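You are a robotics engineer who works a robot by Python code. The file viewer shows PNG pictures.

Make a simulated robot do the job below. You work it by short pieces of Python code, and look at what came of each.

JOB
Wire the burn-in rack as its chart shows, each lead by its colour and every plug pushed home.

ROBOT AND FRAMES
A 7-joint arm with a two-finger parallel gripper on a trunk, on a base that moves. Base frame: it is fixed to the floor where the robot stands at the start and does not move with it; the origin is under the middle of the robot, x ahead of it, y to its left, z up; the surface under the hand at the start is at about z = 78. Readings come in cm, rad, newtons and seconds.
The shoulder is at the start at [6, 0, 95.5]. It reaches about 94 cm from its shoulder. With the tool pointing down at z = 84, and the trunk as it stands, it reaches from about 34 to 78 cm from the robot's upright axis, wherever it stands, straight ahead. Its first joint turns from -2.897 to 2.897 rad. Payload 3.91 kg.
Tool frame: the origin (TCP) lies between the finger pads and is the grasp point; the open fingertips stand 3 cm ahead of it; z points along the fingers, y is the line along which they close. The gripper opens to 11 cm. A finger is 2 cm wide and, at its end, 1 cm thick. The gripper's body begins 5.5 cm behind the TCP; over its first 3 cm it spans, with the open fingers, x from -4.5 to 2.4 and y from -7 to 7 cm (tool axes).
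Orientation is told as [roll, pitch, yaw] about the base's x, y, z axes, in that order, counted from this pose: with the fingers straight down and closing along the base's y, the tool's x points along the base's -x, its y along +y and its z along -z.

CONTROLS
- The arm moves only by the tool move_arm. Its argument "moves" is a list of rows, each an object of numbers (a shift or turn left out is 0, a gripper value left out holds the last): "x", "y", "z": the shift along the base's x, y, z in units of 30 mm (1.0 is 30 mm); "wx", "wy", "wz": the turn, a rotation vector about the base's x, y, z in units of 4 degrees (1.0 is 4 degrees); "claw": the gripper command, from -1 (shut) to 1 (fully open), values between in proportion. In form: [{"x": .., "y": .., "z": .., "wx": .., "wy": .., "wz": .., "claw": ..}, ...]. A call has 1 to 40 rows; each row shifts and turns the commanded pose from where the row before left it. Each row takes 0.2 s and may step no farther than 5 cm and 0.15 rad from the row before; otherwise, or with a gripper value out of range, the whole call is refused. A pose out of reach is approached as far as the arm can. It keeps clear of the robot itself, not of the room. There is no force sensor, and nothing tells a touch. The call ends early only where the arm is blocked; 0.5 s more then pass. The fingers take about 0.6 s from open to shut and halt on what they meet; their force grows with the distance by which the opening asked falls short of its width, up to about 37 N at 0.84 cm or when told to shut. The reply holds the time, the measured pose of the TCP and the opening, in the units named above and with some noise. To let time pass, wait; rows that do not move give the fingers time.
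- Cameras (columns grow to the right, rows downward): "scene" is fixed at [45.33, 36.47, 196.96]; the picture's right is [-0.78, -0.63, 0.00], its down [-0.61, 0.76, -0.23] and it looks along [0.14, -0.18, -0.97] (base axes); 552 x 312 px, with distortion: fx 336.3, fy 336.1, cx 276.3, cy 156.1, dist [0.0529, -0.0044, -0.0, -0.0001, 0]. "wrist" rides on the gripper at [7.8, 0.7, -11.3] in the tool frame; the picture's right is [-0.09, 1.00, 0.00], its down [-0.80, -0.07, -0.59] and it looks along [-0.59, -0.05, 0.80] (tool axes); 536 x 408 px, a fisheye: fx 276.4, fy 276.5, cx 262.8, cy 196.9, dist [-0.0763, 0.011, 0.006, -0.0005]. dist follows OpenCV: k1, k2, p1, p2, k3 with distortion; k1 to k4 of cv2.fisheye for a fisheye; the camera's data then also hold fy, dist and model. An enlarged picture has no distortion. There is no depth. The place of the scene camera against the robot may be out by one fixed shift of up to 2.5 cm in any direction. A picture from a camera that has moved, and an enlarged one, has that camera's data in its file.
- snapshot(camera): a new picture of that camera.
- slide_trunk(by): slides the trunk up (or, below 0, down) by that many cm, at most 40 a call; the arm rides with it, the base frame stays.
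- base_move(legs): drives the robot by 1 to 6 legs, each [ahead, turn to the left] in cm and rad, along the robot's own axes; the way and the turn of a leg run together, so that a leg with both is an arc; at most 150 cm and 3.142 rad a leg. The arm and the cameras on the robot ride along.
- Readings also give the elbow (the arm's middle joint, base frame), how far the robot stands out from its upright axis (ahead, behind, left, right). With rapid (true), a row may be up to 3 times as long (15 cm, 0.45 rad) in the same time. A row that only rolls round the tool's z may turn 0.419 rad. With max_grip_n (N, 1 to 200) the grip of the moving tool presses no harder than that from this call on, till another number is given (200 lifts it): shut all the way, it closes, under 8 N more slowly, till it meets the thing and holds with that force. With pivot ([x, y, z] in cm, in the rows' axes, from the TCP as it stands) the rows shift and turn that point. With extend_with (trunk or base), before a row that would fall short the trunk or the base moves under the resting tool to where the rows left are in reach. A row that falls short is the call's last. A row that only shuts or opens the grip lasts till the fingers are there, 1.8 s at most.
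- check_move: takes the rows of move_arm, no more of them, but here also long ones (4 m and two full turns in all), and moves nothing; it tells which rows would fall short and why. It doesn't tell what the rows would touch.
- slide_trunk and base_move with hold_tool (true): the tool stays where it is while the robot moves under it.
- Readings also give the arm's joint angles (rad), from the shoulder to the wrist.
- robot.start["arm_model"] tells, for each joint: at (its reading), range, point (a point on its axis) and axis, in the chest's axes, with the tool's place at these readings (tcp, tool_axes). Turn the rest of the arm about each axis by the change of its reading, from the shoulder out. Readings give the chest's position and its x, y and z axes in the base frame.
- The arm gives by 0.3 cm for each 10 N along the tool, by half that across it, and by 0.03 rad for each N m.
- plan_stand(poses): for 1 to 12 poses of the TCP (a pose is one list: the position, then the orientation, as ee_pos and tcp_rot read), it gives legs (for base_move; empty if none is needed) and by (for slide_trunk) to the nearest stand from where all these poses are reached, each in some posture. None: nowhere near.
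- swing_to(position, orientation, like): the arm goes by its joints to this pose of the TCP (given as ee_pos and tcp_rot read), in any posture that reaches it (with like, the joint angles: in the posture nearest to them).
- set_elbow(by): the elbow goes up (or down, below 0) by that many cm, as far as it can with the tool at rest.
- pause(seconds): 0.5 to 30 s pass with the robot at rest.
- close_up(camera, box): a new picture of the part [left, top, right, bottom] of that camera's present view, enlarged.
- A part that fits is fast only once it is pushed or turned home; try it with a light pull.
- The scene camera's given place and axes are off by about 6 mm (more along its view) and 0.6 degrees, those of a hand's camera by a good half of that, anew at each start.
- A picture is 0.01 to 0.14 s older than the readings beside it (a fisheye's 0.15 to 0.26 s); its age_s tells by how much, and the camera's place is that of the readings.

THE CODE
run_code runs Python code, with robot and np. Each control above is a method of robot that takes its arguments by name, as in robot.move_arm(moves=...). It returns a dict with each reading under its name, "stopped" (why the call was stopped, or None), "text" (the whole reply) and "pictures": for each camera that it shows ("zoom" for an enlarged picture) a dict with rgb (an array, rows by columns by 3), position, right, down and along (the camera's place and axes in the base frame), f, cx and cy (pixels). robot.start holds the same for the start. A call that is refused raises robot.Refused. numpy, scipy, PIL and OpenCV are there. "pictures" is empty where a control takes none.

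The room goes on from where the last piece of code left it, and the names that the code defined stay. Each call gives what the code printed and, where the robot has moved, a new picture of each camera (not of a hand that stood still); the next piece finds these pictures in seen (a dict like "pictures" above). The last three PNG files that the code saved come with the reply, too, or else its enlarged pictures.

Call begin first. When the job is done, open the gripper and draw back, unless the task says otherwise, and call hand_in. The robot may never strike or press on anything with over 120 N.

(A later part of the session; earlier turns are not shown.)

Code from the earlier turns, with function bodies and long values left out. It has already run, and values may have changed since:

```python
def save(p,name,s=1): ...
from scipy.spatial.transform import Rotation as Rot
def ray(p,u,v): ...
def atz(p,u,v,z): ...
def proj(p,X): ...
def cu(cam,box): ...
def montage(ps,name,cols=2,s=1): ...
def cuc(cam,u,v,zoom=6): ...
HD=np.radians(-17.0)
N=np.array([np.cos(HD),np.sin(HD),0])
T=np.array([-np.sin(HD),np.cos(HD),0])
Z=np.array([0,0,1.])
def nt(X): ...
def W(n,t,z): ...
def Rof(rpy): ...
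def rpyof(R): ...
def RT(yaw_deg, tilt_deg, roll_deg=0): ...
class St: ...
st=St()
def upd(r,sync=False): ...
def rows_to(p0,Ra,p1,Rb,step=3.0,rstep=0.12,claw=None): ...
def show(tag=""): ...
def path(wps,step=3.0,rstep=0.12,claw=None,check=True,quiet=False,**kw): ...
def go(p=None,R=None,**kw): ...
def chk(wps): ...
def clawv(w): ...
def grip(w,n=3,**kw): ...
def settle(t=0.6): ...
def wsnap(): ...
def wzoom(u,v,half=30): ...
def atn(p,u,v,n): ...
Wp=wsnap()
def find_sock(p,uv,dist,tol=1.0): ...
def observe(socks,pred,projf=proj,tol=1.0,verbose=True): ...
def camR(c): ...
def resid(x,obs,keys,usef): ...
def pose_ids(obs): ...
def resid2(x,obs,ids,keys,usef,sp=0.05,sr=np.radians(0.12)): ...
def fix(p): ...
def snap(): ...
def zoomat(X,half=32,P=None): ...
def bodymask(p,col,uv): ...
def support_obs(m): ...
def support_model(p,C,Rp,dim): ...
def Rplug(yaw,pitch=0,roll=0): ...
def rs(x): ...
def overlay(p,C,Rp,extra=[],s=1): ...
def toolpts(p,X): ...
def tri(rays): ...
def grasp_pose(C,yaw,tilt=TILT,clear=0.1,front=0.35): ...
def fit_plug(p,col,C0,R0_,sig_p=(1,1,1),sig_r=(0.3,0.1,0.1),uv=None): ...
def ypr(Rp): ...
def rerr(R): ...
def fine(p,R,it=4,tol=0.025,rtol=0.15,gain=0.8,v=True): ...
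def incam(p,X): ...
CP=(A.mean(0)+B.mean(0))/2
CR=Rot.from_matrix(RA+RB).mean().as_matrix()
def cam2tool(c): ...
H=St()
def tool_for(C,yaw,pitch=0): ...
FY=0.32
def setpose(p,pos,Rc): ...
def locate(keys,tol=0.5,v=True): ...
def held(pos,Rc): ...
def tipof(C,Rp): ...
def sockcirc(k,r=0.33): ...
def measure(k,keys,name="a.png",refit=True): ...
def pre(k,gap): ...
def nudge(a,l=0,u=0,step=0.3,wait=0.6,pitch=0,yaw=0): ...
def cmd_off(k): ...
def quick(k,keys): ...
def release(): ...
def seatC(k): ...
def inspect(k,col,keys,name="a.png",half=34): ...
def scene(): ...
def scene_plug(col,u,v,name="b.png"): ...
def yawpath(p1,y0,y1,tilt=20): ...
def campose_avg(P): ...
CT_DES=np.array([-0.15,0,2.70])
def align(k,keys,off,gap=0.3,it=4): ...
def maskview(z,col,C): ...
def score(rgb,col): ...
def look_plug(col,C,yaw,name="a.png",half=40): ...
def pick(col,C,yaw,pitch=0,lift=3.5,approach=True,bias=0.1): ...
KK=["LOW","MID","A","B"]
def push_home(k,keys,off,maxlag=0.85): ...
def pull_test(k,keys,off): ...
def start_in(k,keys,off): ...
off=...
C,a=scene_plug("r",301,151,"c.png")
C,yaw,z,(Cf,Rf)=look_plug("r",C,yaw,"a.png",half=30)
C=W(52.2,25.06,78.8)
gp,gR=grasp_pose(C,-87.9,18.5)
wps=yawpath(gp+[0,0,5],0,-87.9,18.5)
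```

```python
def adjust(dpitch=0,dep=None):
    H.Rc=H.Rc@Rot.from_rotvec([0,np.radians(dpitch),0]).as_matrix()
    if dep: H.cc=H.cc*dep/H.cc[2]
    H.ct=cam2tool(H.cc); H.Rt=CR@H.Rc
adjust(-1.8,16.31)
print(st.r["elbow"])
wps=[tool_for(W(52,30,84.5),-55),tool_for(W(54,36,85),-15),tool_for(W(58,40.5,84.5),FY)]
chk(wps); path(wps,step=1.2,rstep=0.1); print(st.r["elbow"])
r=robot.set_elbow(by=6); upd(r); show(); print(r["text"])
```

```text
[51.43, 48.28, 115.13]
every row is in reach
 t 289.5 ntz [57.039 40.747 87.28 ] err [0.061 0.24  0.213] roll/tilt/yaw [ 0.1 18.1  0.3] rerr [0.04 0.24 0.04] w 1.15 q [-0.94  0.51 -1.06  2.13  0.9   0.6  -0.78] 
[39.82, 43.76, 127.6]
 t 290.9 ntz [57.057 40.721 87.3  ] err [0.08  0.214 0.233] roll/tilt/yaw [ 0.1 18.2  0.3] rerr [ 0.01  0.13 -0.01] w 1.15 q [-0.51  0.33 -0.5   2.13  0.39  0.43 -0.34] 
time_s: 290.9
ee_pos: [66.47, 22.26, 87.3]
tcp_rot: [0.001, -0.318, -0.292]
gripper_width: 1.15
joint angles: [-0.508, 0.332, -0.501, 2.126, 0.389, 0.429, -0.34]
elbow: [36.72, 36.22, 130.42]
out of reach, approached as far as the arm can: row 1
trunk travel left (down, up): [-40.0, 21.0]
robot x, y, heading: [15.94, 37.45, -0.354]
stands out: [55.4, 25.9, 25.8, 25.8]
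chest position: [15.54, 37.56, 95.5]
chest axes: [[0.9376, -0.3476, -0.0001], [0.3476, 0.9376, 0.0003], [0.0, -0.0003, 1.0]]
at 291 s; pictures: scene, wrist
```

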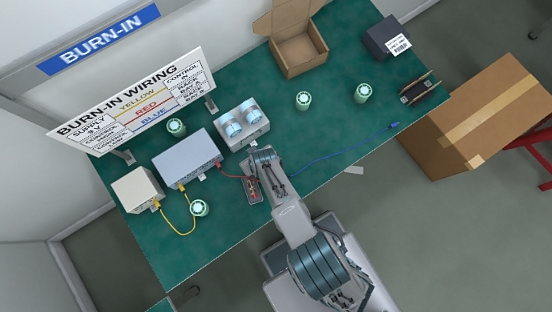

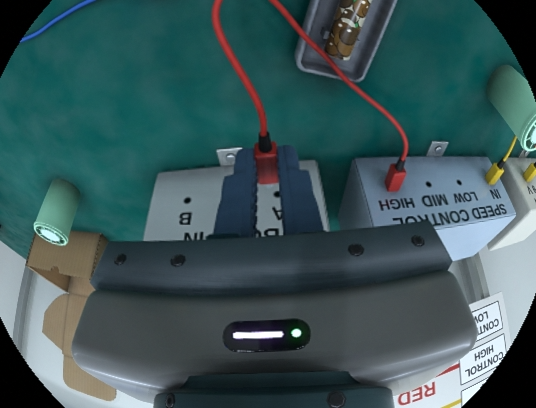

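```python
zz=cu("scene",[190,100,282,182])
X,e=tri([ray(zz,275,129),ray(fix(Wp),305,176)]); print("motor A front centre",nt(X),e)
X2,e=tri([ray(zz,353,78),ray(fix(Wp),227,181)]); print("motor B front centre",nt(X2),e)
print("top",nt(atn(fix(Wp),305,199,X@N)),"bottom",nt(atn(fix(Wp),305,153,X@N)))
p,R=pre("A",-0.92)
for x,zz_ in [(-4.5,-5.5),(-4.5,-8.5),(-1,3)]: print(nt(p+R@np.array([x,0,zz_])))
go(*pre("A",1.3),step=1.0); settle(0.7)
KK=["B","MID","LOW"]
off,C,Rp=measure("A",["A"]+KK)
```

```text
motor A front centre [66.954 41.241 90.442] [np.float64(0.11676295269417478), np.float64(0.11676295269418026)]
motor B front centre [67.223 33.238 90.173] [np.float64(0.2533981232902061), np.float64(0.25339812329019934)]
top [66.954 41.064 92.981] bottom [66.954 41.711 87.542]
[65.263 41.321 91.328]
[64.318 41.312 94.176]
[64.617 41.331 82.159]
 t 292.3 ntz [60.556 41.624 85.08 ] err [0.053 0.319 0.389] roll/tilt/yaw [ 0.1 18.1  0.3] rerr [ 0.04  0.24 -0.01] w 1.15 q [-0.46  0.44 -0.44  2.03  0.45  0.42 -0.37] 
  locate [('A', np.float64(0.52), np.float64(0.65)), ('B', np.float64(0.5), np.float64(0.71)), ('MID', np.float64(0.46), np.float64(0.79)), ('LOW', np.float64(0.43), np.float64(0.85))] shift [0.087 0.011 0.138] rot [-0.02  0.03 -0.02] res [ 0.2 -0.1 -0.   0.2 -0.5 -0.2  0.4  0.2]
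tip offset (along,left,up) [-1.268  0.201  0.426] plug ypr [ 0.39  0.21 -0.01] refit dC [ 0.102  0.005 -0.105] ypr [ 0.2 -1.8 -0.2] e 0.35 dtip [ 0.101 -0.002 -0.029]
at 293 s; pictures: scene, wrist, a.png
```

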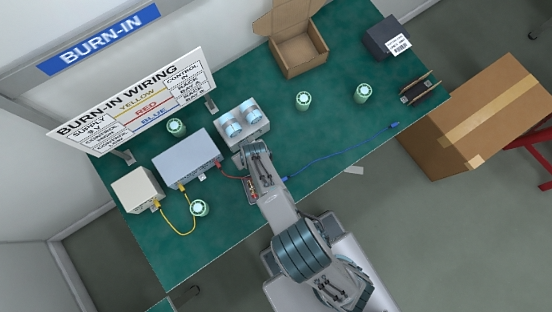

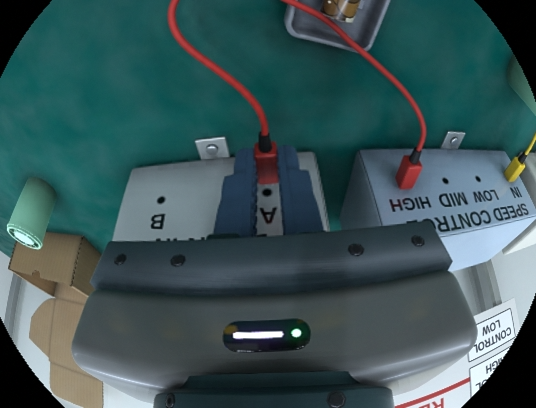

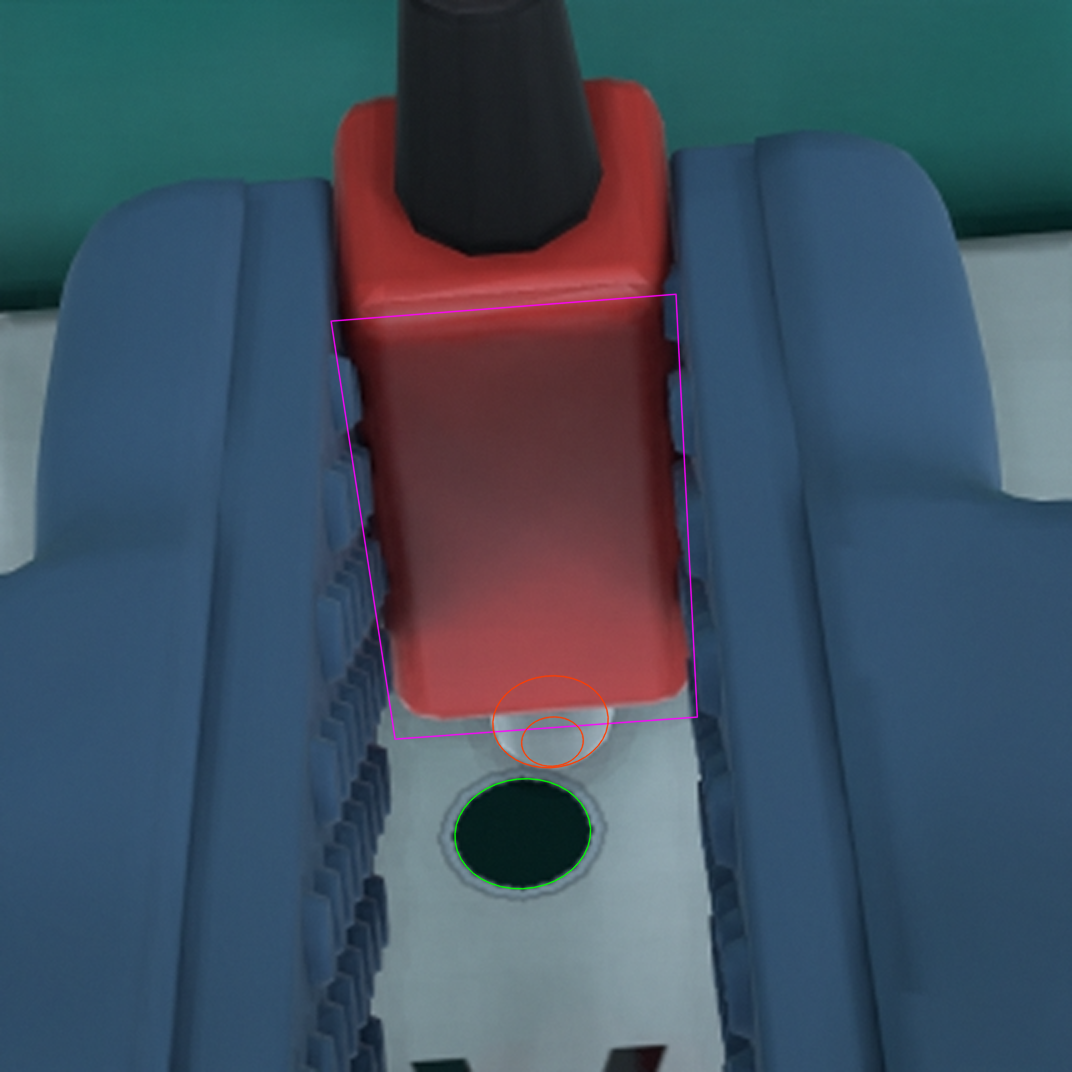

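```python
off=start_in("A",KK,off)
```

```text
n 3 off [-0.34  -0.066 -0.068] cmd [-0.332 -0.201 -0.426] ypr [ 0.36  0.2  -0.02]
  n 3 off [-0.281  0.021 -0.085] cmd [-0.292 -0.148 -0.372] ypr [ 0.37  0.26 -0.01]
  n 3 off [-0.332 -0.058  0.002] cmd [-0.311 -0.165 -0.304] ypr [ 0.37  0.19 -0.01]
  n 3 off [-0.269  0.032 -0.015] cmd [-0.279 -0.119 -0.305] ypr [ 0.36  0.21 -0.03]
lag0 -0.010772056104514816
  locate [('B', np.float64(0.49), np.float64(0.7)), ('MID', np.float64(0.44), np.float64(0.8)), ('LOW', np.float64(0.41), np.float64(0.86))] shift [ 0.047 -0.036  0.086] rot [-0.01  0.07 -0.  ] res [ 0.1  0.  -0.6  0.1  0.5 -0.1]
tip offset (along,left,up) [-0.269  0.033 -0.014] plug ypr [ 0.36  0.21 -0.03] refit dC [ 0.107  0.006 -0.11 ] ypr [ 0.4 -1.8 -0.2] e 0.47 dtip [ 0.106  0.006 -0.032]
  n 3 off [-0.021 -0.012  0.053] cmd [-0.041 -0.119 -0.305] ypr [ 0.27  0.22 -0.08]
  locate [('B', np.float64(0.48), np.float64(0.7)), ('MID', np.float64(0.44), np.float64(0.81)), ('LOW', np.float64(0.41), np.float64(0.87))] shift [ 0.046 -0.073  0.119] rot [-0.01  0.06  0.02] res [ 0.1  0.1 -0.6 -0.5  0.5  0.5]
tip offset (along,left,up) [ 0.176 -0.011  0.051] plug ypr [ 0.25  0.4  -0.11] refit dC [ 0.077  0.007 -0.084] ypr [ 0.3 -1.2 -0.2] e 0.50 dtip [ 0.077  0.01  -0.02 ]
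[ 0.259 -0.119 -0.305]
at 300 s; pictures: scene, wrist, a.png, b.png
```

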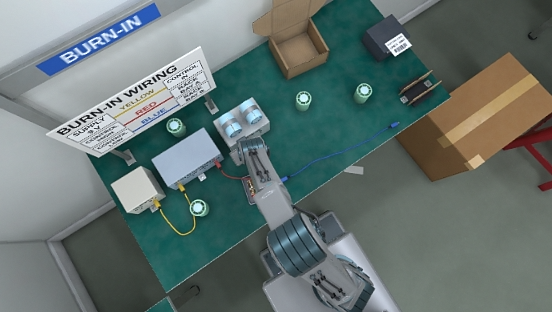

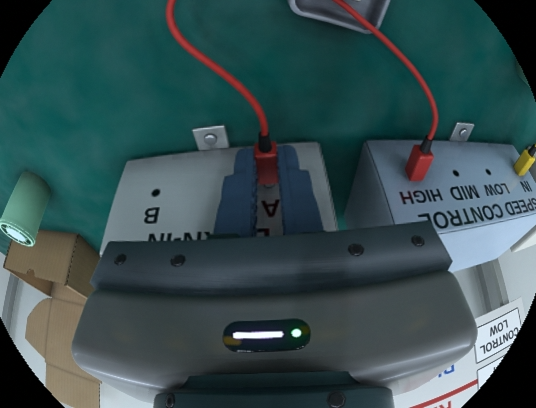

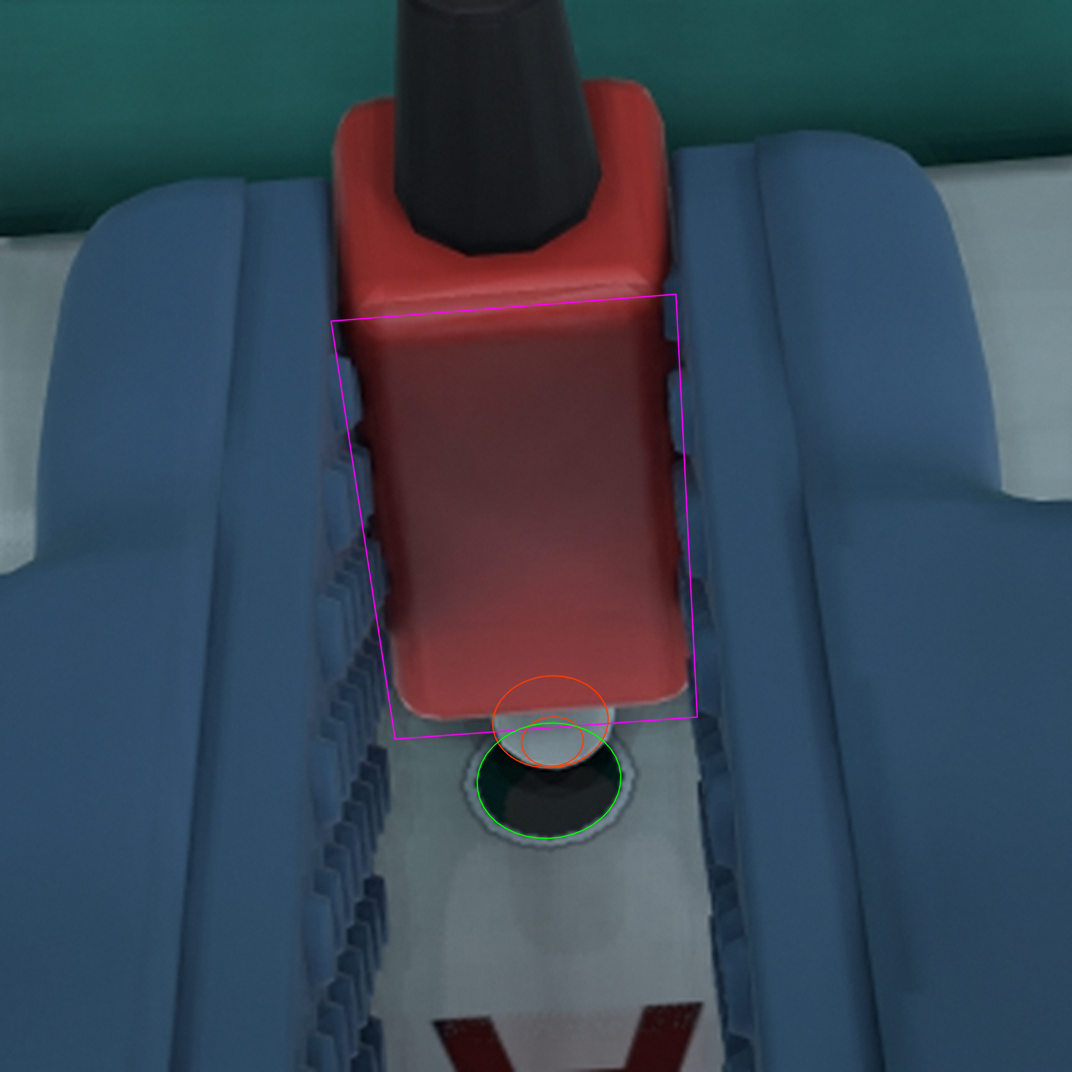

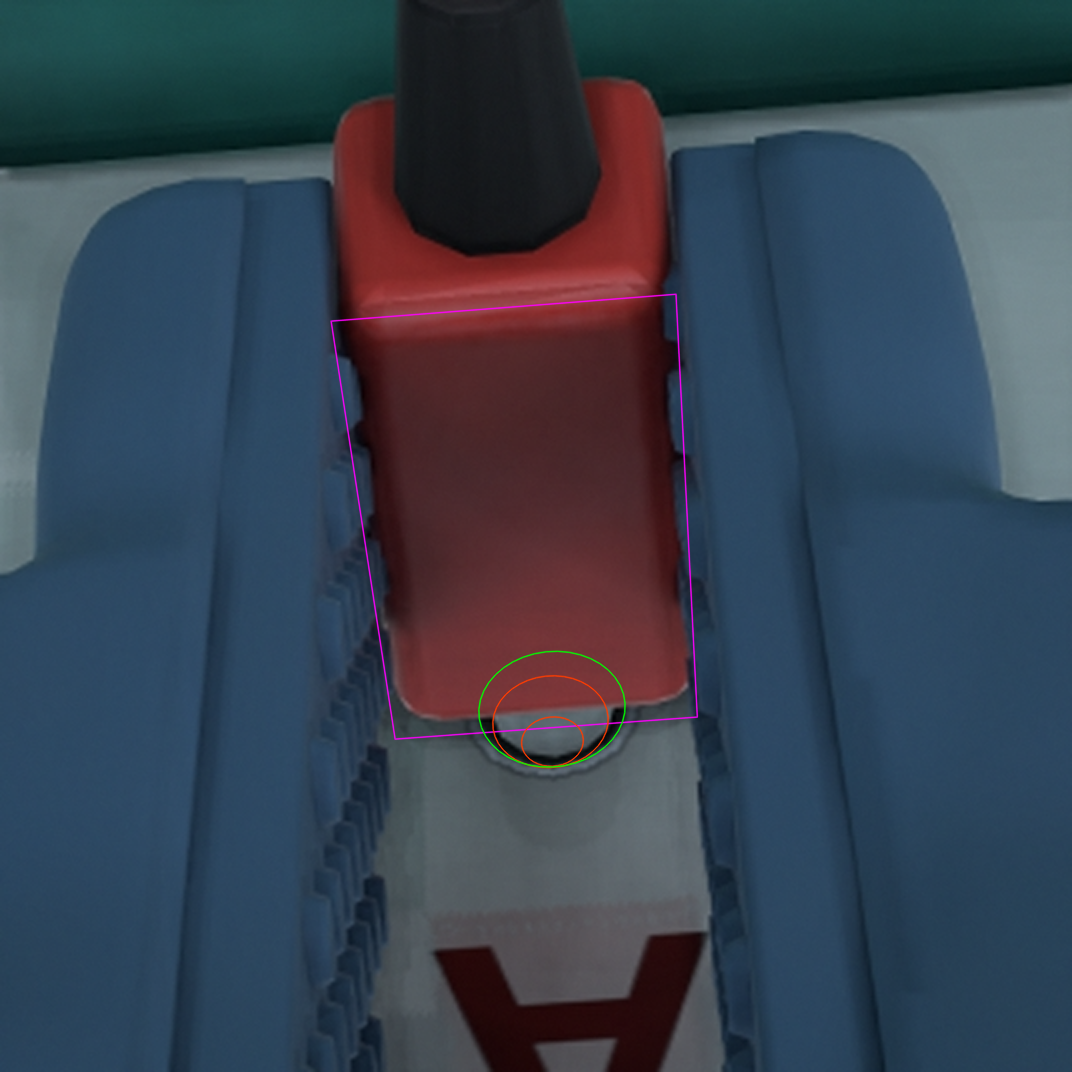

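```python
off=push_home("A",KK,off)
measure("A",KK,"a.png")
if off[0]>0.75: off=pull_test("A",KK,off)
```

```text
n 3 off [ 0.315 -0.015  0.054] cmd [ 0.479 -0.119 -0.322] ypr [ 0.21  0.13 -0.01]
  n 3 off [ 0.385 -0.011  0.056] cmd [ 0.699 -0.119 -0.339] ypr [ 0.15  0.28 -0.03]
  n 3 off [ 0.466 -0.022  0.049] cmd [ 0.919 -0.119 -0.339] ypr [0.24 0.39 0.04]
  n 3 off [ 0.82  -0.017  0.052] cmd [ 1.139 -0.119 -0.339] ypr [0.21 0.16 0.01]
  n 3 off [ 0.879 -0.015  0.053] cmd [ 1.359 -0.119 -0.339] ypr [0.17 0.36 0.02]
  n 3 off [ 0.891 -0.018  0.046] cmd [ 1.579 -0.119 -0.339] ypr [0.25 0.6  0.06]
bottomed
  locate [('B', np.float64(0.47), np.float64(0.7)), ('MID', np.float64(0.43), np.float64(0.81)), ('LOW', np.float64(0.4), np.float64(0.88))] shift [-0.059 -0.014  0.183] rot [-0.01  0.08  0.05] res [ 0.1  0.  -0.6 -0.3  0.5  0.3]
tip offset (along,left,up) [ 0.891 -0.018  0.046] plug ypr [0.25 0.6  0.06] refit dC [ 0.095  0.006 -0.103] ypr [ 0.3 -1.4  0.1] e 0.54 dtip [ 0.094  0.01  -0.027]
  n 3 off [ 0.879 -0.013  0.054] cmd [ 0.91  -0.119 -0.345] ypr [ 0.34  0.31 -0.2 ]
  n 3 off [ 0.881 -0.015  0.056] cmd [ 0.68  -0.119 -0.345] ypr [ 0.45 -0.1  -0.2 ]
pull moved 0.01
  n 3 off [ 0.88  -0.01   0.052] cmd [ 1.23  -0.119 -0.345] ypr [ 0.35  0.6  -0.11]
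  n 3 off [ 0.887 -0.021  0.046] cmd [ 0.93  -0.119 -0.345] ypr [ 0.4   0.17 -0.06]
at 312 s; pictures: scene, wrist, a.png
```

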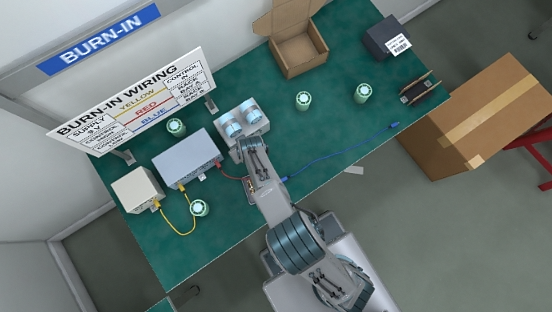

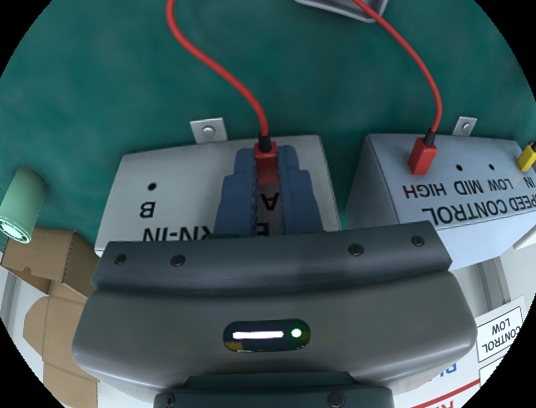

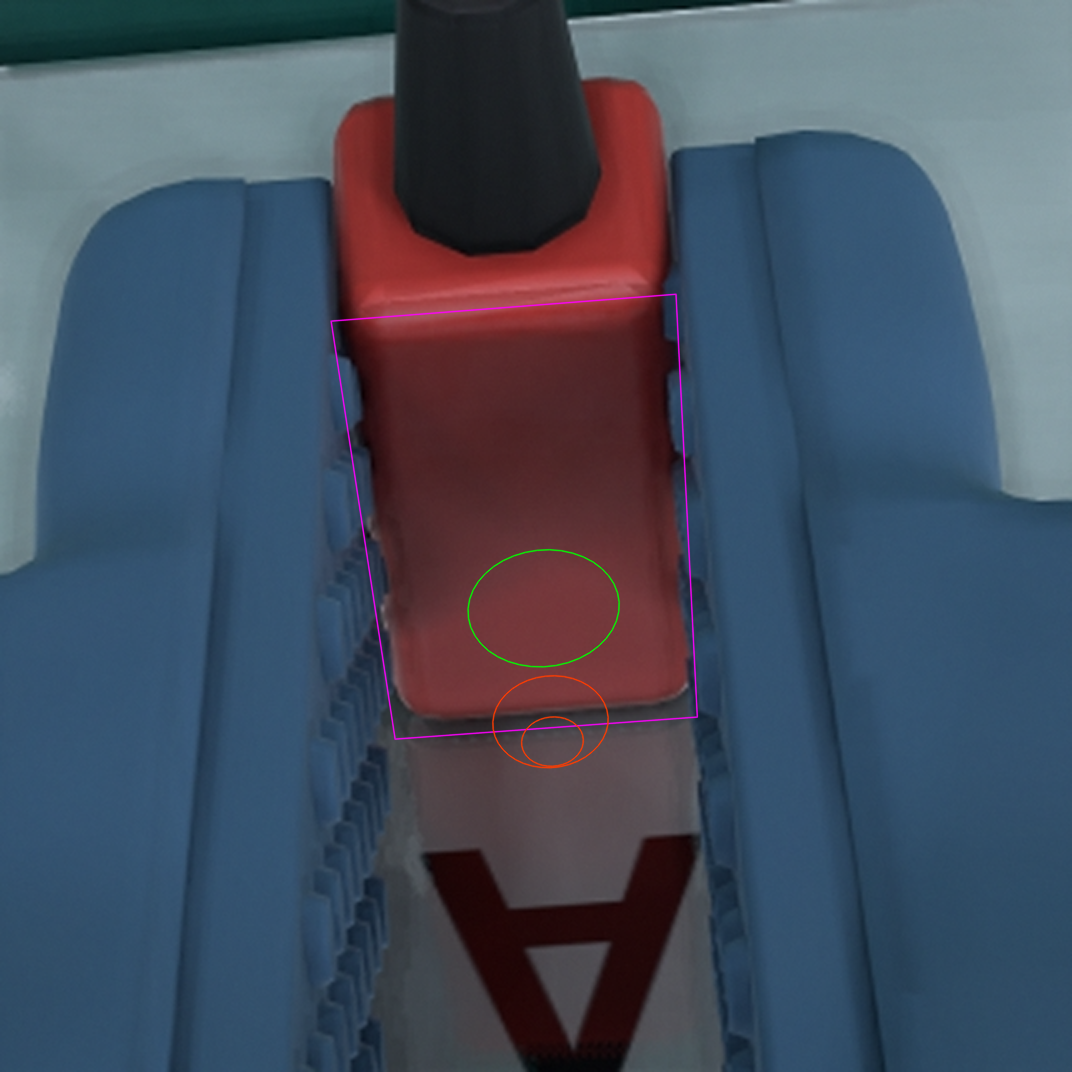

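```python
release()
z=inspect("A","r",KK,"b.png")
H.zc=78.76
C=W(47.3,35.8,78.76); gp,gR=grasp_pose(C,85)
wps=[(W(54,38,95),None)]; path(wps,step=2.5)
wps=yawpath(gp+[0,0,7],0,85); chk(wps+[(gp,gR)]); path(wps,step=2); settle(0.7)
C,yaw,z,(Cf,Rf)=look_plug("b",C,85,None)
montage([overlay(z,Cf,Rf),maskview(z,"b",Cf)],"a.png")
```

```text
grip t 313.2 ntz [62.674 41.571 84.71 ] err [-0.06   0.372  0.364] roll/tilt/yaw [ 0.  18.2  0.4] rerr [-0.02  0.2   0.08] w 2.8 q [-0.43  0.49 -0.42  1.96  0.45  0.44 -0.36] 
 t 315.6 ntz [61.184 41.659 92.72 ] err [-0.05   0.468  0.374] roll/tilt/yaw [ 0.  18.2  0.4] rerr [-0.02  0.2   0.08] w 2.8 q [-0.53  0.34 -0.53  1.93  0.3   0.61 -0.23] 
  locate [('B', np.float64(0.41), np.float64(0.68)), ('MID', np.float64(0.38), np.float64(0.74)), ('LOW', np.float64(0.37), np.float64(0.79))] shift [ 0.076 -0.085  0.154] rot [-0.03 -0.02 -0.04] res [-0.1  0.2  0.1 -0.3 -0.1  0.2]
A fit minus seated (along,left,up) [-0.027 -0.007  0.067] [ 0.4 -0.9 -0.5] 0.16
 t 317.3 ntz [54.055 38.434 95.25 ] err [0.055 0.434 0.25 ] roll/tilt/yaw [-0.1 18.2  0.3] rerr [-0.14  0.18 -0.07] w 2.8 q [-0.57  0.12 -0.6   2.12  0.16  0.61 -0.19] 
every row is in reach
 t 320.8 ntz [47.05  35.079 88.63 ] err [-0.161  0.299  0.249] roll/tilt/yaw [-0.2 19.8 85.2] rerr [-0.22 -0.08  0.18] w 2.8 q [-0.14  0.25 -0.45  2.18  0.57  0.91 -2.24] 
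plug fit [47.134 35.813 78.191] on-plane [47.092 35.438 78.76 ] ypr [ 82.  -10.2  -1.1] e 0.27
at 321 s; pictures: scene, wrist, b.png, a.png
```

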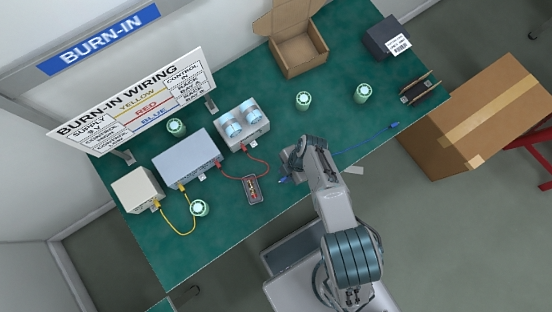

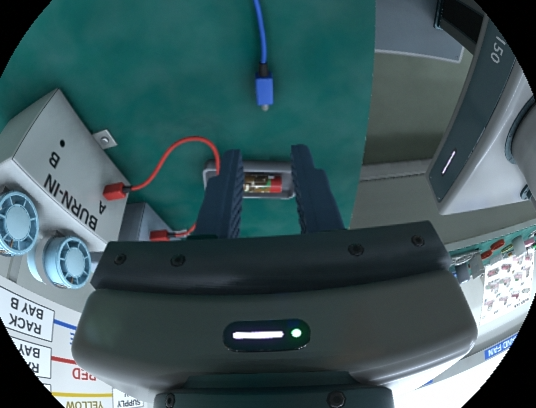

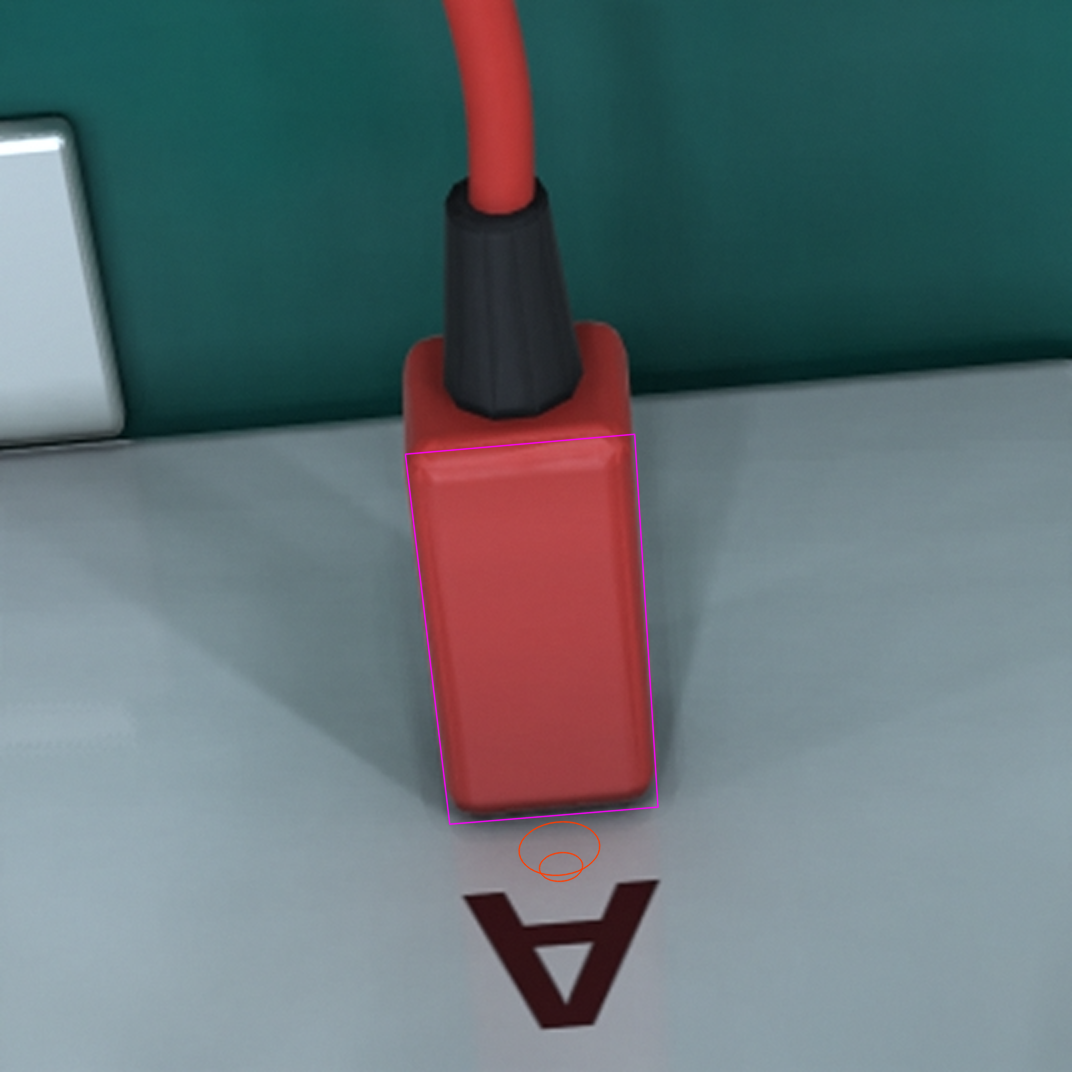

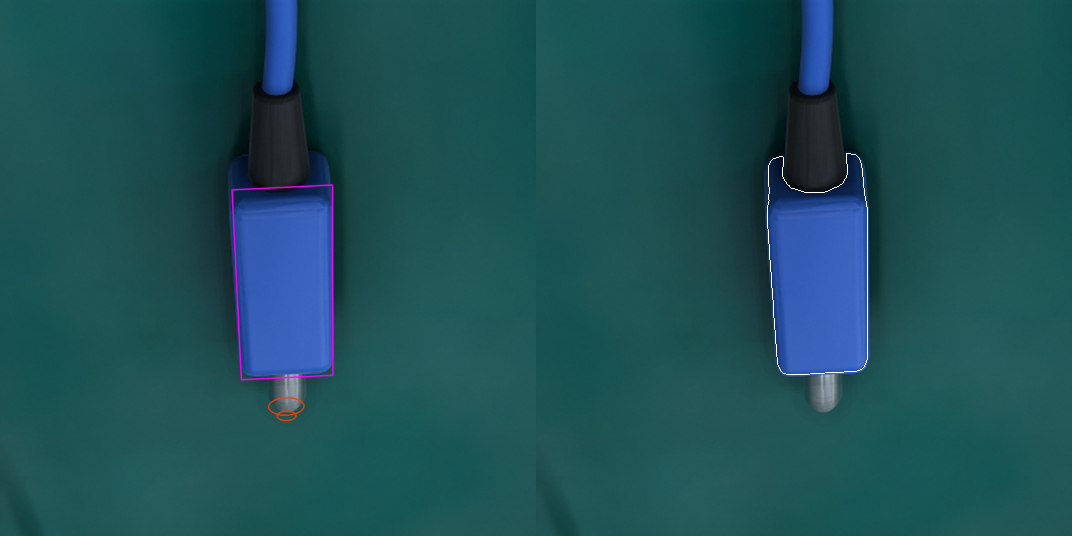

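```python
im=z["rgb"]
print("row 165",im[165,224:252:2].tolist()); print("row 165 r",im[165,310:334:2].tolist())
print("col 240",im[148:172:2,240].tolist()); print("row 280",im[280,226:246:2].tolist()); print("row280 r",im[280,324:340:2].tolist()); print("col 260",im[366:384:2,260].tolist()); print("boot",im[130,250:310:8].tolist())
def score(rgb,col):
    a=rgb.astype(float); R_,G_,B_=a[...,0],a[...,1],a[...,2]
    if col=="y": return np.minimum(R_,G_)-B_-35
    if col=="r": return R_-np.maximum(G_,B_)-12
    if col=="b": return (B_-1.25*G_-9) if not getattr(H,"shut",False) else B_-1.68*G_-3
H.shut=False
Cf,Rf,e=fit_plug(z,"b",C,Rplug(np.radians(82)),sig_p=(2,2,2)); print(nt(Cf),ypr(Rf),e)
montage([overlay(z,Cf,Rf),maskview(z,"b",Cf)],"a.png")
```

```text
row 165 [[14, 40, 42], [13, 38, 41], [14, 36, 42], [14, 35, 54], [12, 33, 61], [9, 30, 60], [9, 28, 58], [5, 22, 50], [5, 20, 46], [4, 18, 42], [3, 17, 39], [2, 15, 37], [20, 28, 39], [20, 24, 27]]
row 165 r [[12, 25, 47], [6, 24, 53], [8, 27, 57], [8, 29, 63], [11, 34, 72], [14, 40, 80], [11, 38, 79], [18, 46, 87], [27, 55, 95], [15, 46, 66], [8, 42, 43], [9, 44, 44]]
col 240 [[1, 18, 19], [1, 16, 18], [1, 15, 16], [0, 11, 16], [11, 26, 39], [3, 16, 39], [4, 18, 43], [4, 19, 45], [4, 18, 44], [5, 21, 47], [5, 21, 47], [6, 21, 48]]
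row 280 [[22, 45, 49], [22, 45, 49], [22, 44, 48], [20, 43, 54], [30, 59, 96], [25, 57, 115], [31, 67, 141], [37, 76, 157], [37, 75, 157], [44, 82, 168]]
row280 r [[57, 99, 191], [64, 106, 197], [48, 91, 179], [39, 80, 160], [40, 78, 130], [10, 46, 54], [11, 47, 46], [13, 49, 47]]
col 260 [[59, 99, 186], [60, 99, 188], [53, 94, 186], [46, 89, 181], [50, 90, 171], [36, 74, 108], [24, 62, 65], [23, 62, 63], [25, 64, 64]]
boot [[22, 32, 34], [20, 24, 26], [31, 36, 40], [34, 38, 43], [42, 46, 51], [41, 45, 51], [30, 33, 37], [4, 27, 29]]
[47.099 35.525 78.664] [82.268 -1.49  -1.219] 0.17228443563925597
at 321 s; pictures: a.png
```

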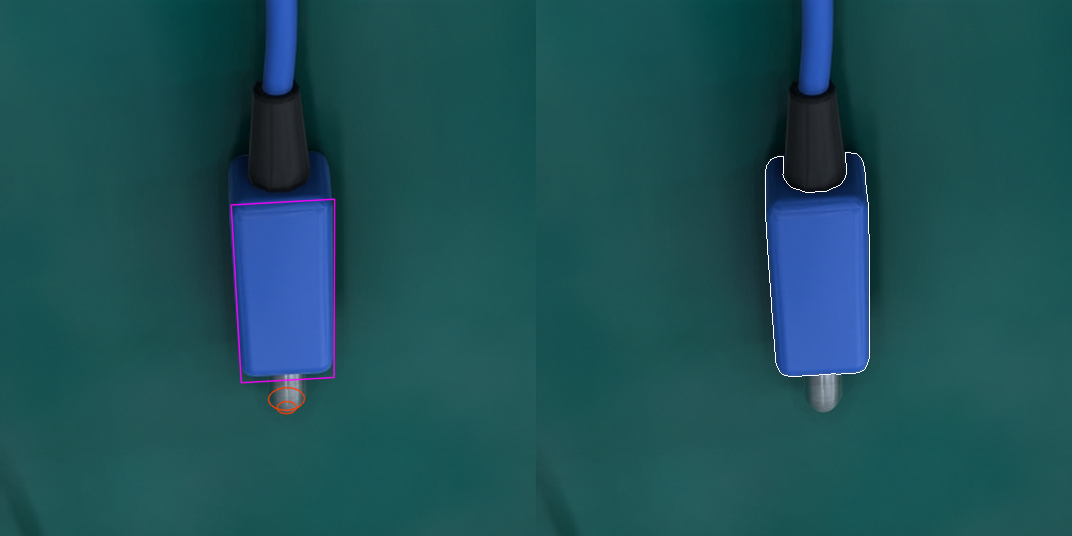

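```python
def pick_blue(C,yaw,pitch=0,lift=3.5,bias=0.1):
    col="b"; H.shut=False; tilt=20-pitch; H.zc=78.76+1.15*abs(np.sin(np.radians(pitch)))
    def gpose(C,yaw):
        R=RT(yaw,tilt); return C-R@CT_DES,R
    gp,gR=gpose(C,yaw)
    go(gp+[0,0,2.5],gR,step=1.0,quiet=True); settle(0.6)
    C,yaw,z,_=look_plug(col,C,yaw,None)
    gp,gR=gpose(C,yaw)
    path([(gp+[0,0,1.2],gR),(gp+[0,0,0.05],gR)],step=0.4); settle(0.6)
    for it in range(4):
        Ca,ya,zo,(Co,Ro)=look_plug(col,C,yaw,None)
        cm=incam(zo,Co); cm=cm*((cm[2]-bias)+incam(zo,Ca)[2])/2/cm[2]
        ct=cam2tool(cm); d=st.R@(ct-CT_DES)
        print("open: in cam",incam(zo,Co),"plane",incam(zo,Ca),"tool",ct,"corr",nt(d))
        if np.abs(d).max()<0.08 or it==3: break
        d[2]=max(d[2],-0.35)
        go(st.cp+d*0.9,None,step=0.3,quiet=True); settle(0.6)
    grip(1.8,2); grip(0,4); settle(0.5)
    c=incam(zo,Co); dep=(incam(zo,Ca)[2]+c[2]-bias-0.05)/2; c=c*dep/c[2]
    ct=cam2tool(c); ct[1]=-0.012; H.col=col; H.cc=CR.T@(ct-CP)
    ty=rpyof(camR(zo)@CR.T)[2]-HD
    H.Rc=camR(zo).T@Rplug(ty,np.radians(pitch)); adjust()
    print("H.cc",H.cc,"ct",H.ct,"tool yaw",np.degrees(ty))
    go(st.cp+[0,0,lift],None,step=1.0); settle(0.5); H.shut=True
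    P=snap(); C4,R4=held(P["position"],camR(P)); z4=zoomat(C4,40,P); C5,R5,e=fit_plug(z4,col,C4,R4,sig_p=(.5,.5,.5))
    print("lifted: in cam",incam(z4,C5),ypr(R5).round(1),"model",ypr(R4).round(1),round(e,2))
    m4=maskview(z4,col,C4); H.shut=False; mo=maskview(zo,col,Co); H.shut=True
    montage([overlay(zo,Co,Ro),overlay(z4,C4,R4),mo,m4],"a.png")
pick_blue(W(47.1,35.46,78.76),82.3)
```

```text
plug fit [47.142 35.568 78.681] on-plane [47.13  35.496 78.76 ] ypr [82.7 -0.7 -0.2] e 0.21
 t 325.0 ntz [46.848 34.85  81.75 ] err [-0.146  0.41   0.454] roll/tilt/yaw [ 0.1 19.8 82.7] rerr [-0.14  0.12  0.02] w 2.8 q [-0.06  0.4  -0.38  2.25  0.74  0.76 -2.41] 
plug fit [47.166 35.609 78.605] on-plane [47.137 35.439 78.76 ] ypr [82.6 -1.4 -0. ] e 0.26
open: in cam [ 0.115 -2.435 16.493] plane [ 0.113 -2.401 16.264] tool [ 0.202 -0.122  3.043] corr [ 0.094 -0.227 -0.443]
plug fit [47.182 35.582 78.582] on-plane [47.148 35.376 78.76 ] ypr [82.7 -1.9  0. ] e 0.26
open: in cam [ 0.203 -1.982 16.424] plane [ 0.2   -1.949 16.152] tool [-0.113 -0.062  2.702] corr [ 0.057 -0.041 -0.015]
grip t 327.8 ntz [46.969 34.489 81.34 ] err [-0.11   0.254  0.359] roll/tilt/yaw [-0.1 19.9 82.7] rerr [-0.08 -0.02  0.04] w 1.75 q [-0.08  0.41 -0.4   2.25  0.76  0.76 -2.44] 
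grip t 329.0 ntz [46.975 34.502 81.34 ] err [-0.103  0.266  0.359] roll/tilt/yaw [-0.1 19.9 82.7] rerr [-0.08 -0.02  0.04] w 1.18 q [-0.08  0.41 -0.4   2.25  0.76  0.76 -2.44] 
H.cc [ 0.25  -1.96  16.211] ct [-0.101 -0.012  2.68 ] tool yaw 82.72453420909034
 t 330.7 ntz [46.817 34.506 84.87 ] err [-0.261  0.27   0.389] roll/tilt/yaw [-0.1 19.9 82.7] rerr [-0.08 -0.02  0.04] w 1.18 q [-0.11  0.33 -0.44  2.23  0.67  0.83 -2.33] 
lifted: in cam [ 0.27  -2.002 16.717] [83.6 -2.8  2. ] model [82.7  0.   0. ] 0.76
at 331 s; pictures: scene, wrist, a.png
```

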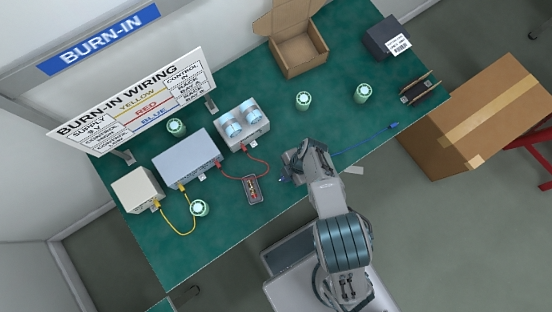

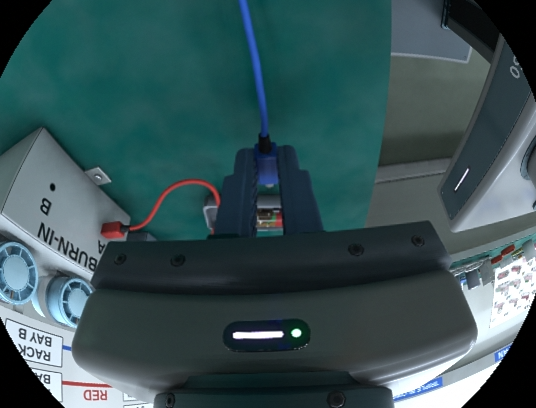

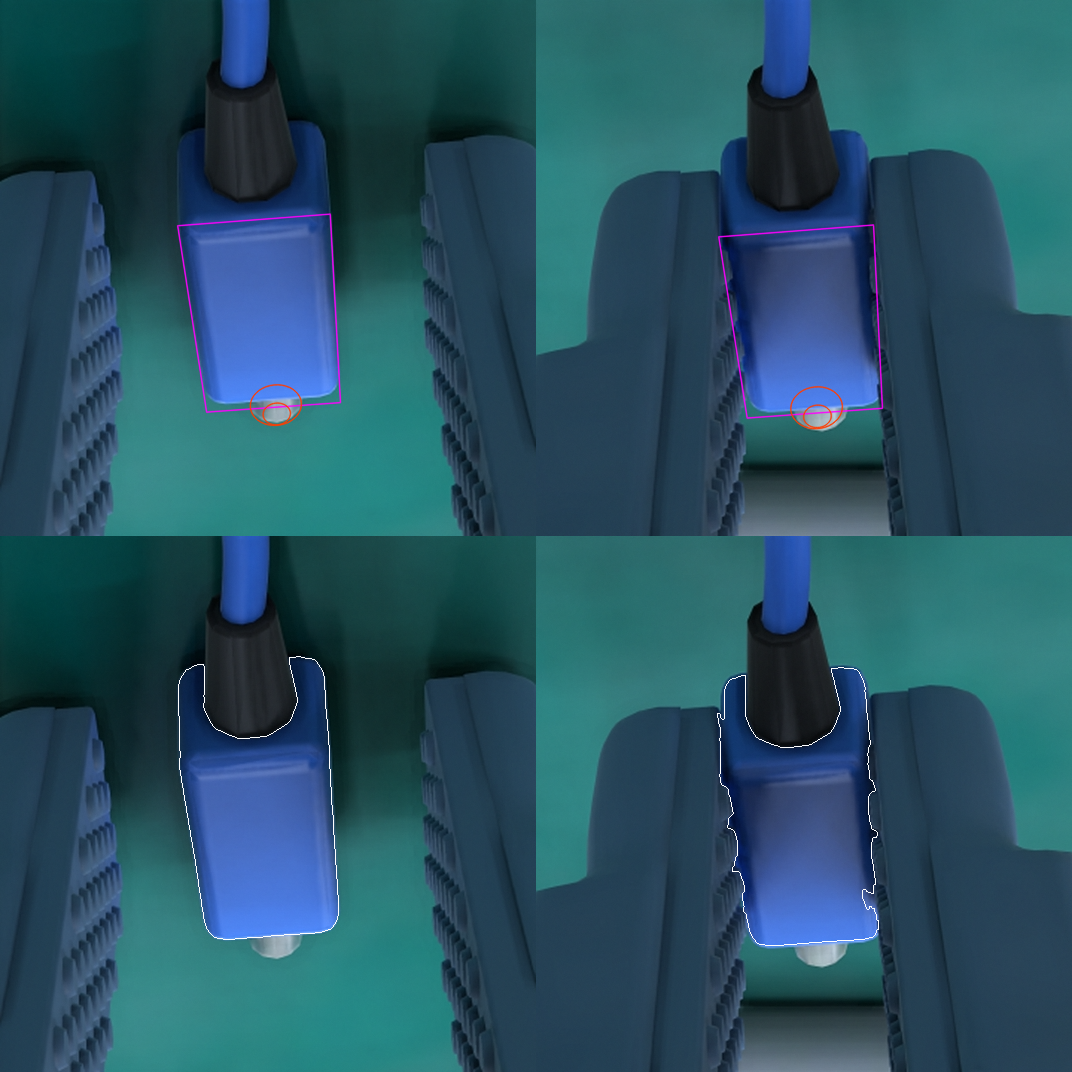

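```python
H.Rc=H.Rc@Rot.from_rotvec([0,0,np.radians(0.6)]).as_matrix(); H.cc[0]+=0.005; adjust(-0.4,16.26)
wps=[tool_for(W(46,44,90),82),tool_for(W(49,53,96),50),tool_for(W(55,58.5,98),15),tool_for(W(58.5,59.5,90),FY)]
chk(wps+[pre("LOW",1.3),pre("LOW",-1.6)]); path(wps,step=1.3,rstep=0.1); settle(0.5)
```

```text
every row is in reach
 t 338.2 ntz [57.531 59.898 93.09 ] err [0.06  0.385 0.565] roll/tilt/yaw [-0.2 19.3 -0.1] rerr [-0.08  0.31  0.09] w 1.18 q [-0.72  0.31 -0.25  1.91 -0.11  0.62  0.52]
at 339 s; pictures: scene, wrist
```

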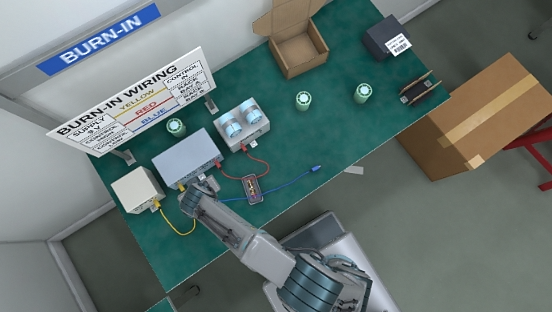

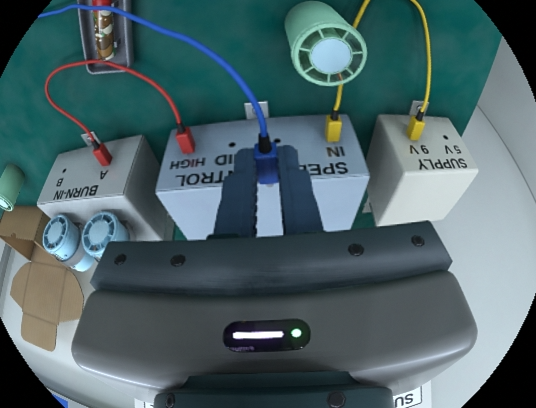

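```python
p,R=pre("LOW",1.3)
path([(p+Z*3-T*0.8,R),(p-Z*0.35-T*0.25,R)],step=1.0); settle(0.7)
KK=["MID","V5","B"]
off,C,Rp=measure("LOW",["LOW"]+KK)
```

```text
t 341.1 ntz [60.223 60.909 84.78 ] err [-0.157  0.466  0.457] roll/tilt/yaw [-0.1 19.2 -0.1] rerr [0.04 0.34 0.18] w 1.18 q [-0.68  0.51 -0.23  1.89 -0.08  0.45  0.51] 
  locate [('LOW', np.float64(0.53), np.float64(0.65)), ('MID', np.float64(0.52), np.float64(0.67)), ('V5', np.float64(0.44), np.float64(0.86))] shift [0.025 0.028 0.155] rot [-0.02 -0.    0.04] res [ 0.2  0.2 -0.2 -0.2 -0.   0. ]
tip offset (along,left,up) [-1.407  0.128  0.117] plug ypr [ 0.46  0.32 -0.02] refit dC [ 0.334 -0.004 -0.271] ypr [ 0.9 -2.2  1.5] e 0.52 dtip [ 0.333  0.012 -0.176]
at 342 s; pictures: scene, wrist, a.png
```

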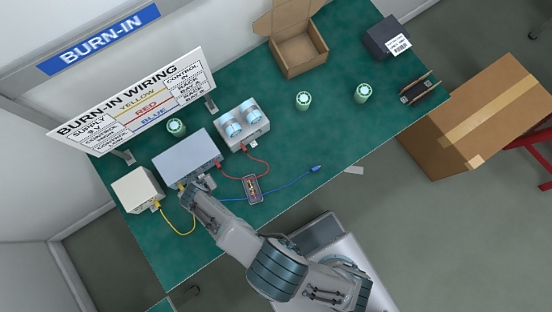

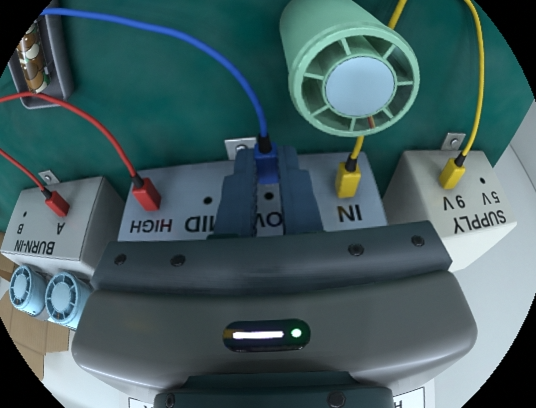

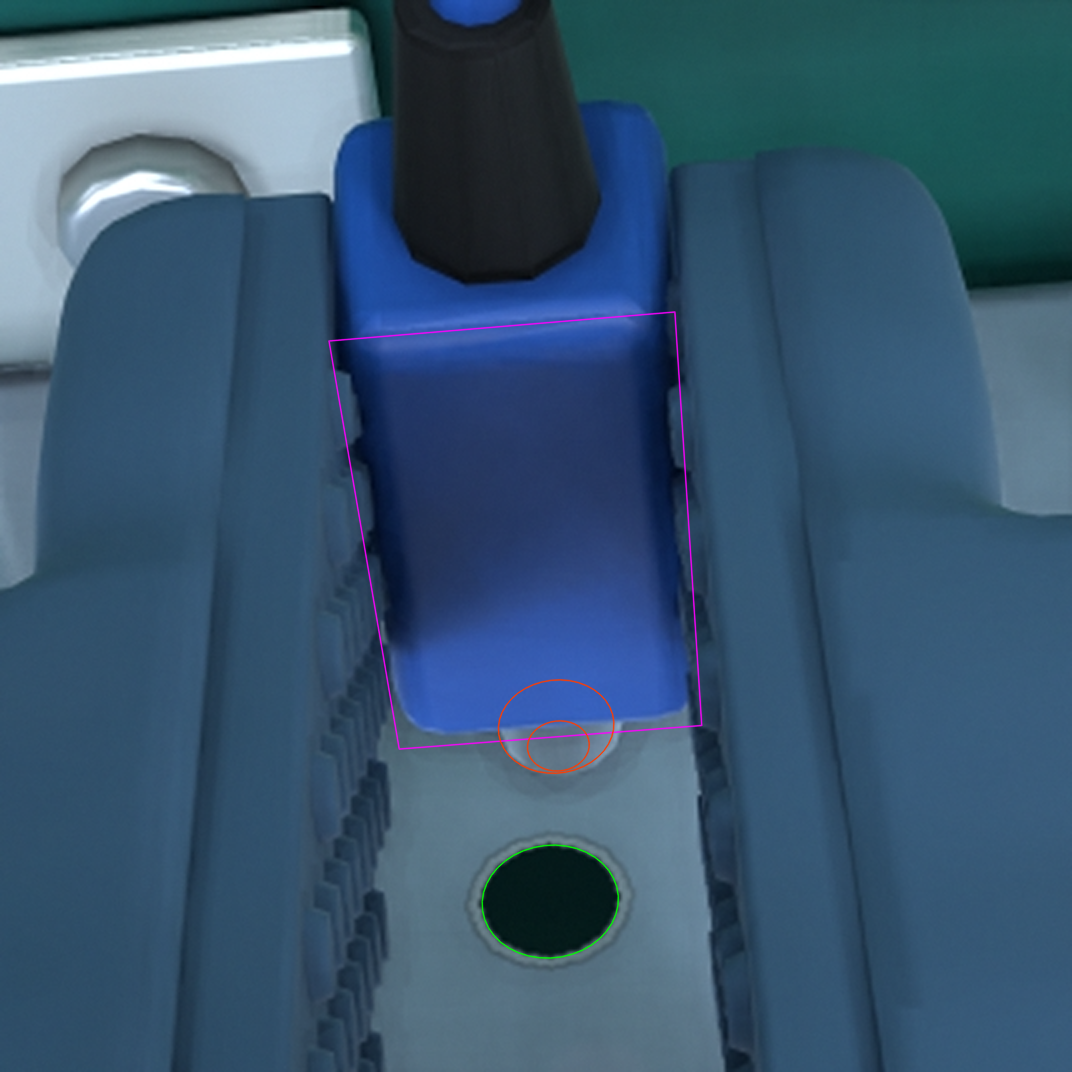

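```python
H.cc[0]+=0.01; adjust(0,16.31)
off=quick("LOW",["LOW"]+KK)
off=start_in("LOW",KK,off)
```

```text
n 3 off [-1.368  0.136  0.084] cmd [-1.262 -0.242 -0.383] ypr [ 0.46  0.32 -0.02]
  n 2 off [-0.191 -0.046 -0.145] cmd [-0.194 -0.378 -0.467] ypr [ 0.47  0.33 -0.04]
  n 2 off [-0.315  0.036  0.077] cmd [-0.294 -0.341 -0.351] ypr [ 0.48  0.31 -0.02]
  n 2 off [-0.28  -0.091  0.062] cmd [-0.279 -0.369 -0.413] ypr [ 0.47  0.26 -0.02]
  n 2 off [-0.304  0.066 -0.057] cmd [-0.3   -0.297 -0.462] ypr [ 0.47  0.3  -0.04]
lag0 0.0037287837544257574
  locate [('MID', np.float64(0.51), np.float64(0.67)), ('V5', np.float64(0.43), np.float64(0.88))] shift [0.057 0.102 0.109] rot [-0.02  0.02  0.  ] res [0. 0. 0. 0.]
tip offset (along,left,up) [-0.303  0.066 -0.057] plug ypr [ 0.47  0.3  -0.04] refit dC [ 0.268 -0.011 -0.216] ypr [ 0.7 -1.9  1.3] e 0.49 dtip [ 0.266 -0.003 -0.131]
  n 2 off [-0.086  0.048 -0.065] cmd [-0.026 -0.297 -0.462] ypr [ 0.42  0.31 -0.07]
  locate [('MID', np.float64(0.51), np.float64(0.67)), ('V5', np.float64(0.43), np.float64(0.89))] shift [0.044 0.053 0.064] rot [-0.01  0.01  0.07] res [ 0.  -0.1  0.   0.1]
tip offset (along,left,up) [ 0.145 -0.008 -0.017] plug ypr [ 0.4   0.4  -0.09] refit dC [ 0.213 -0.009 -0.166] ypr [ 0.3 -0.9  0.2] e 0.58 dtip [ 0.213 -0.013 -0.115]
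[ 0.274 -0.297 -0.462]
at 349 s; pictures: scene, wrist, a.png, b.png
```

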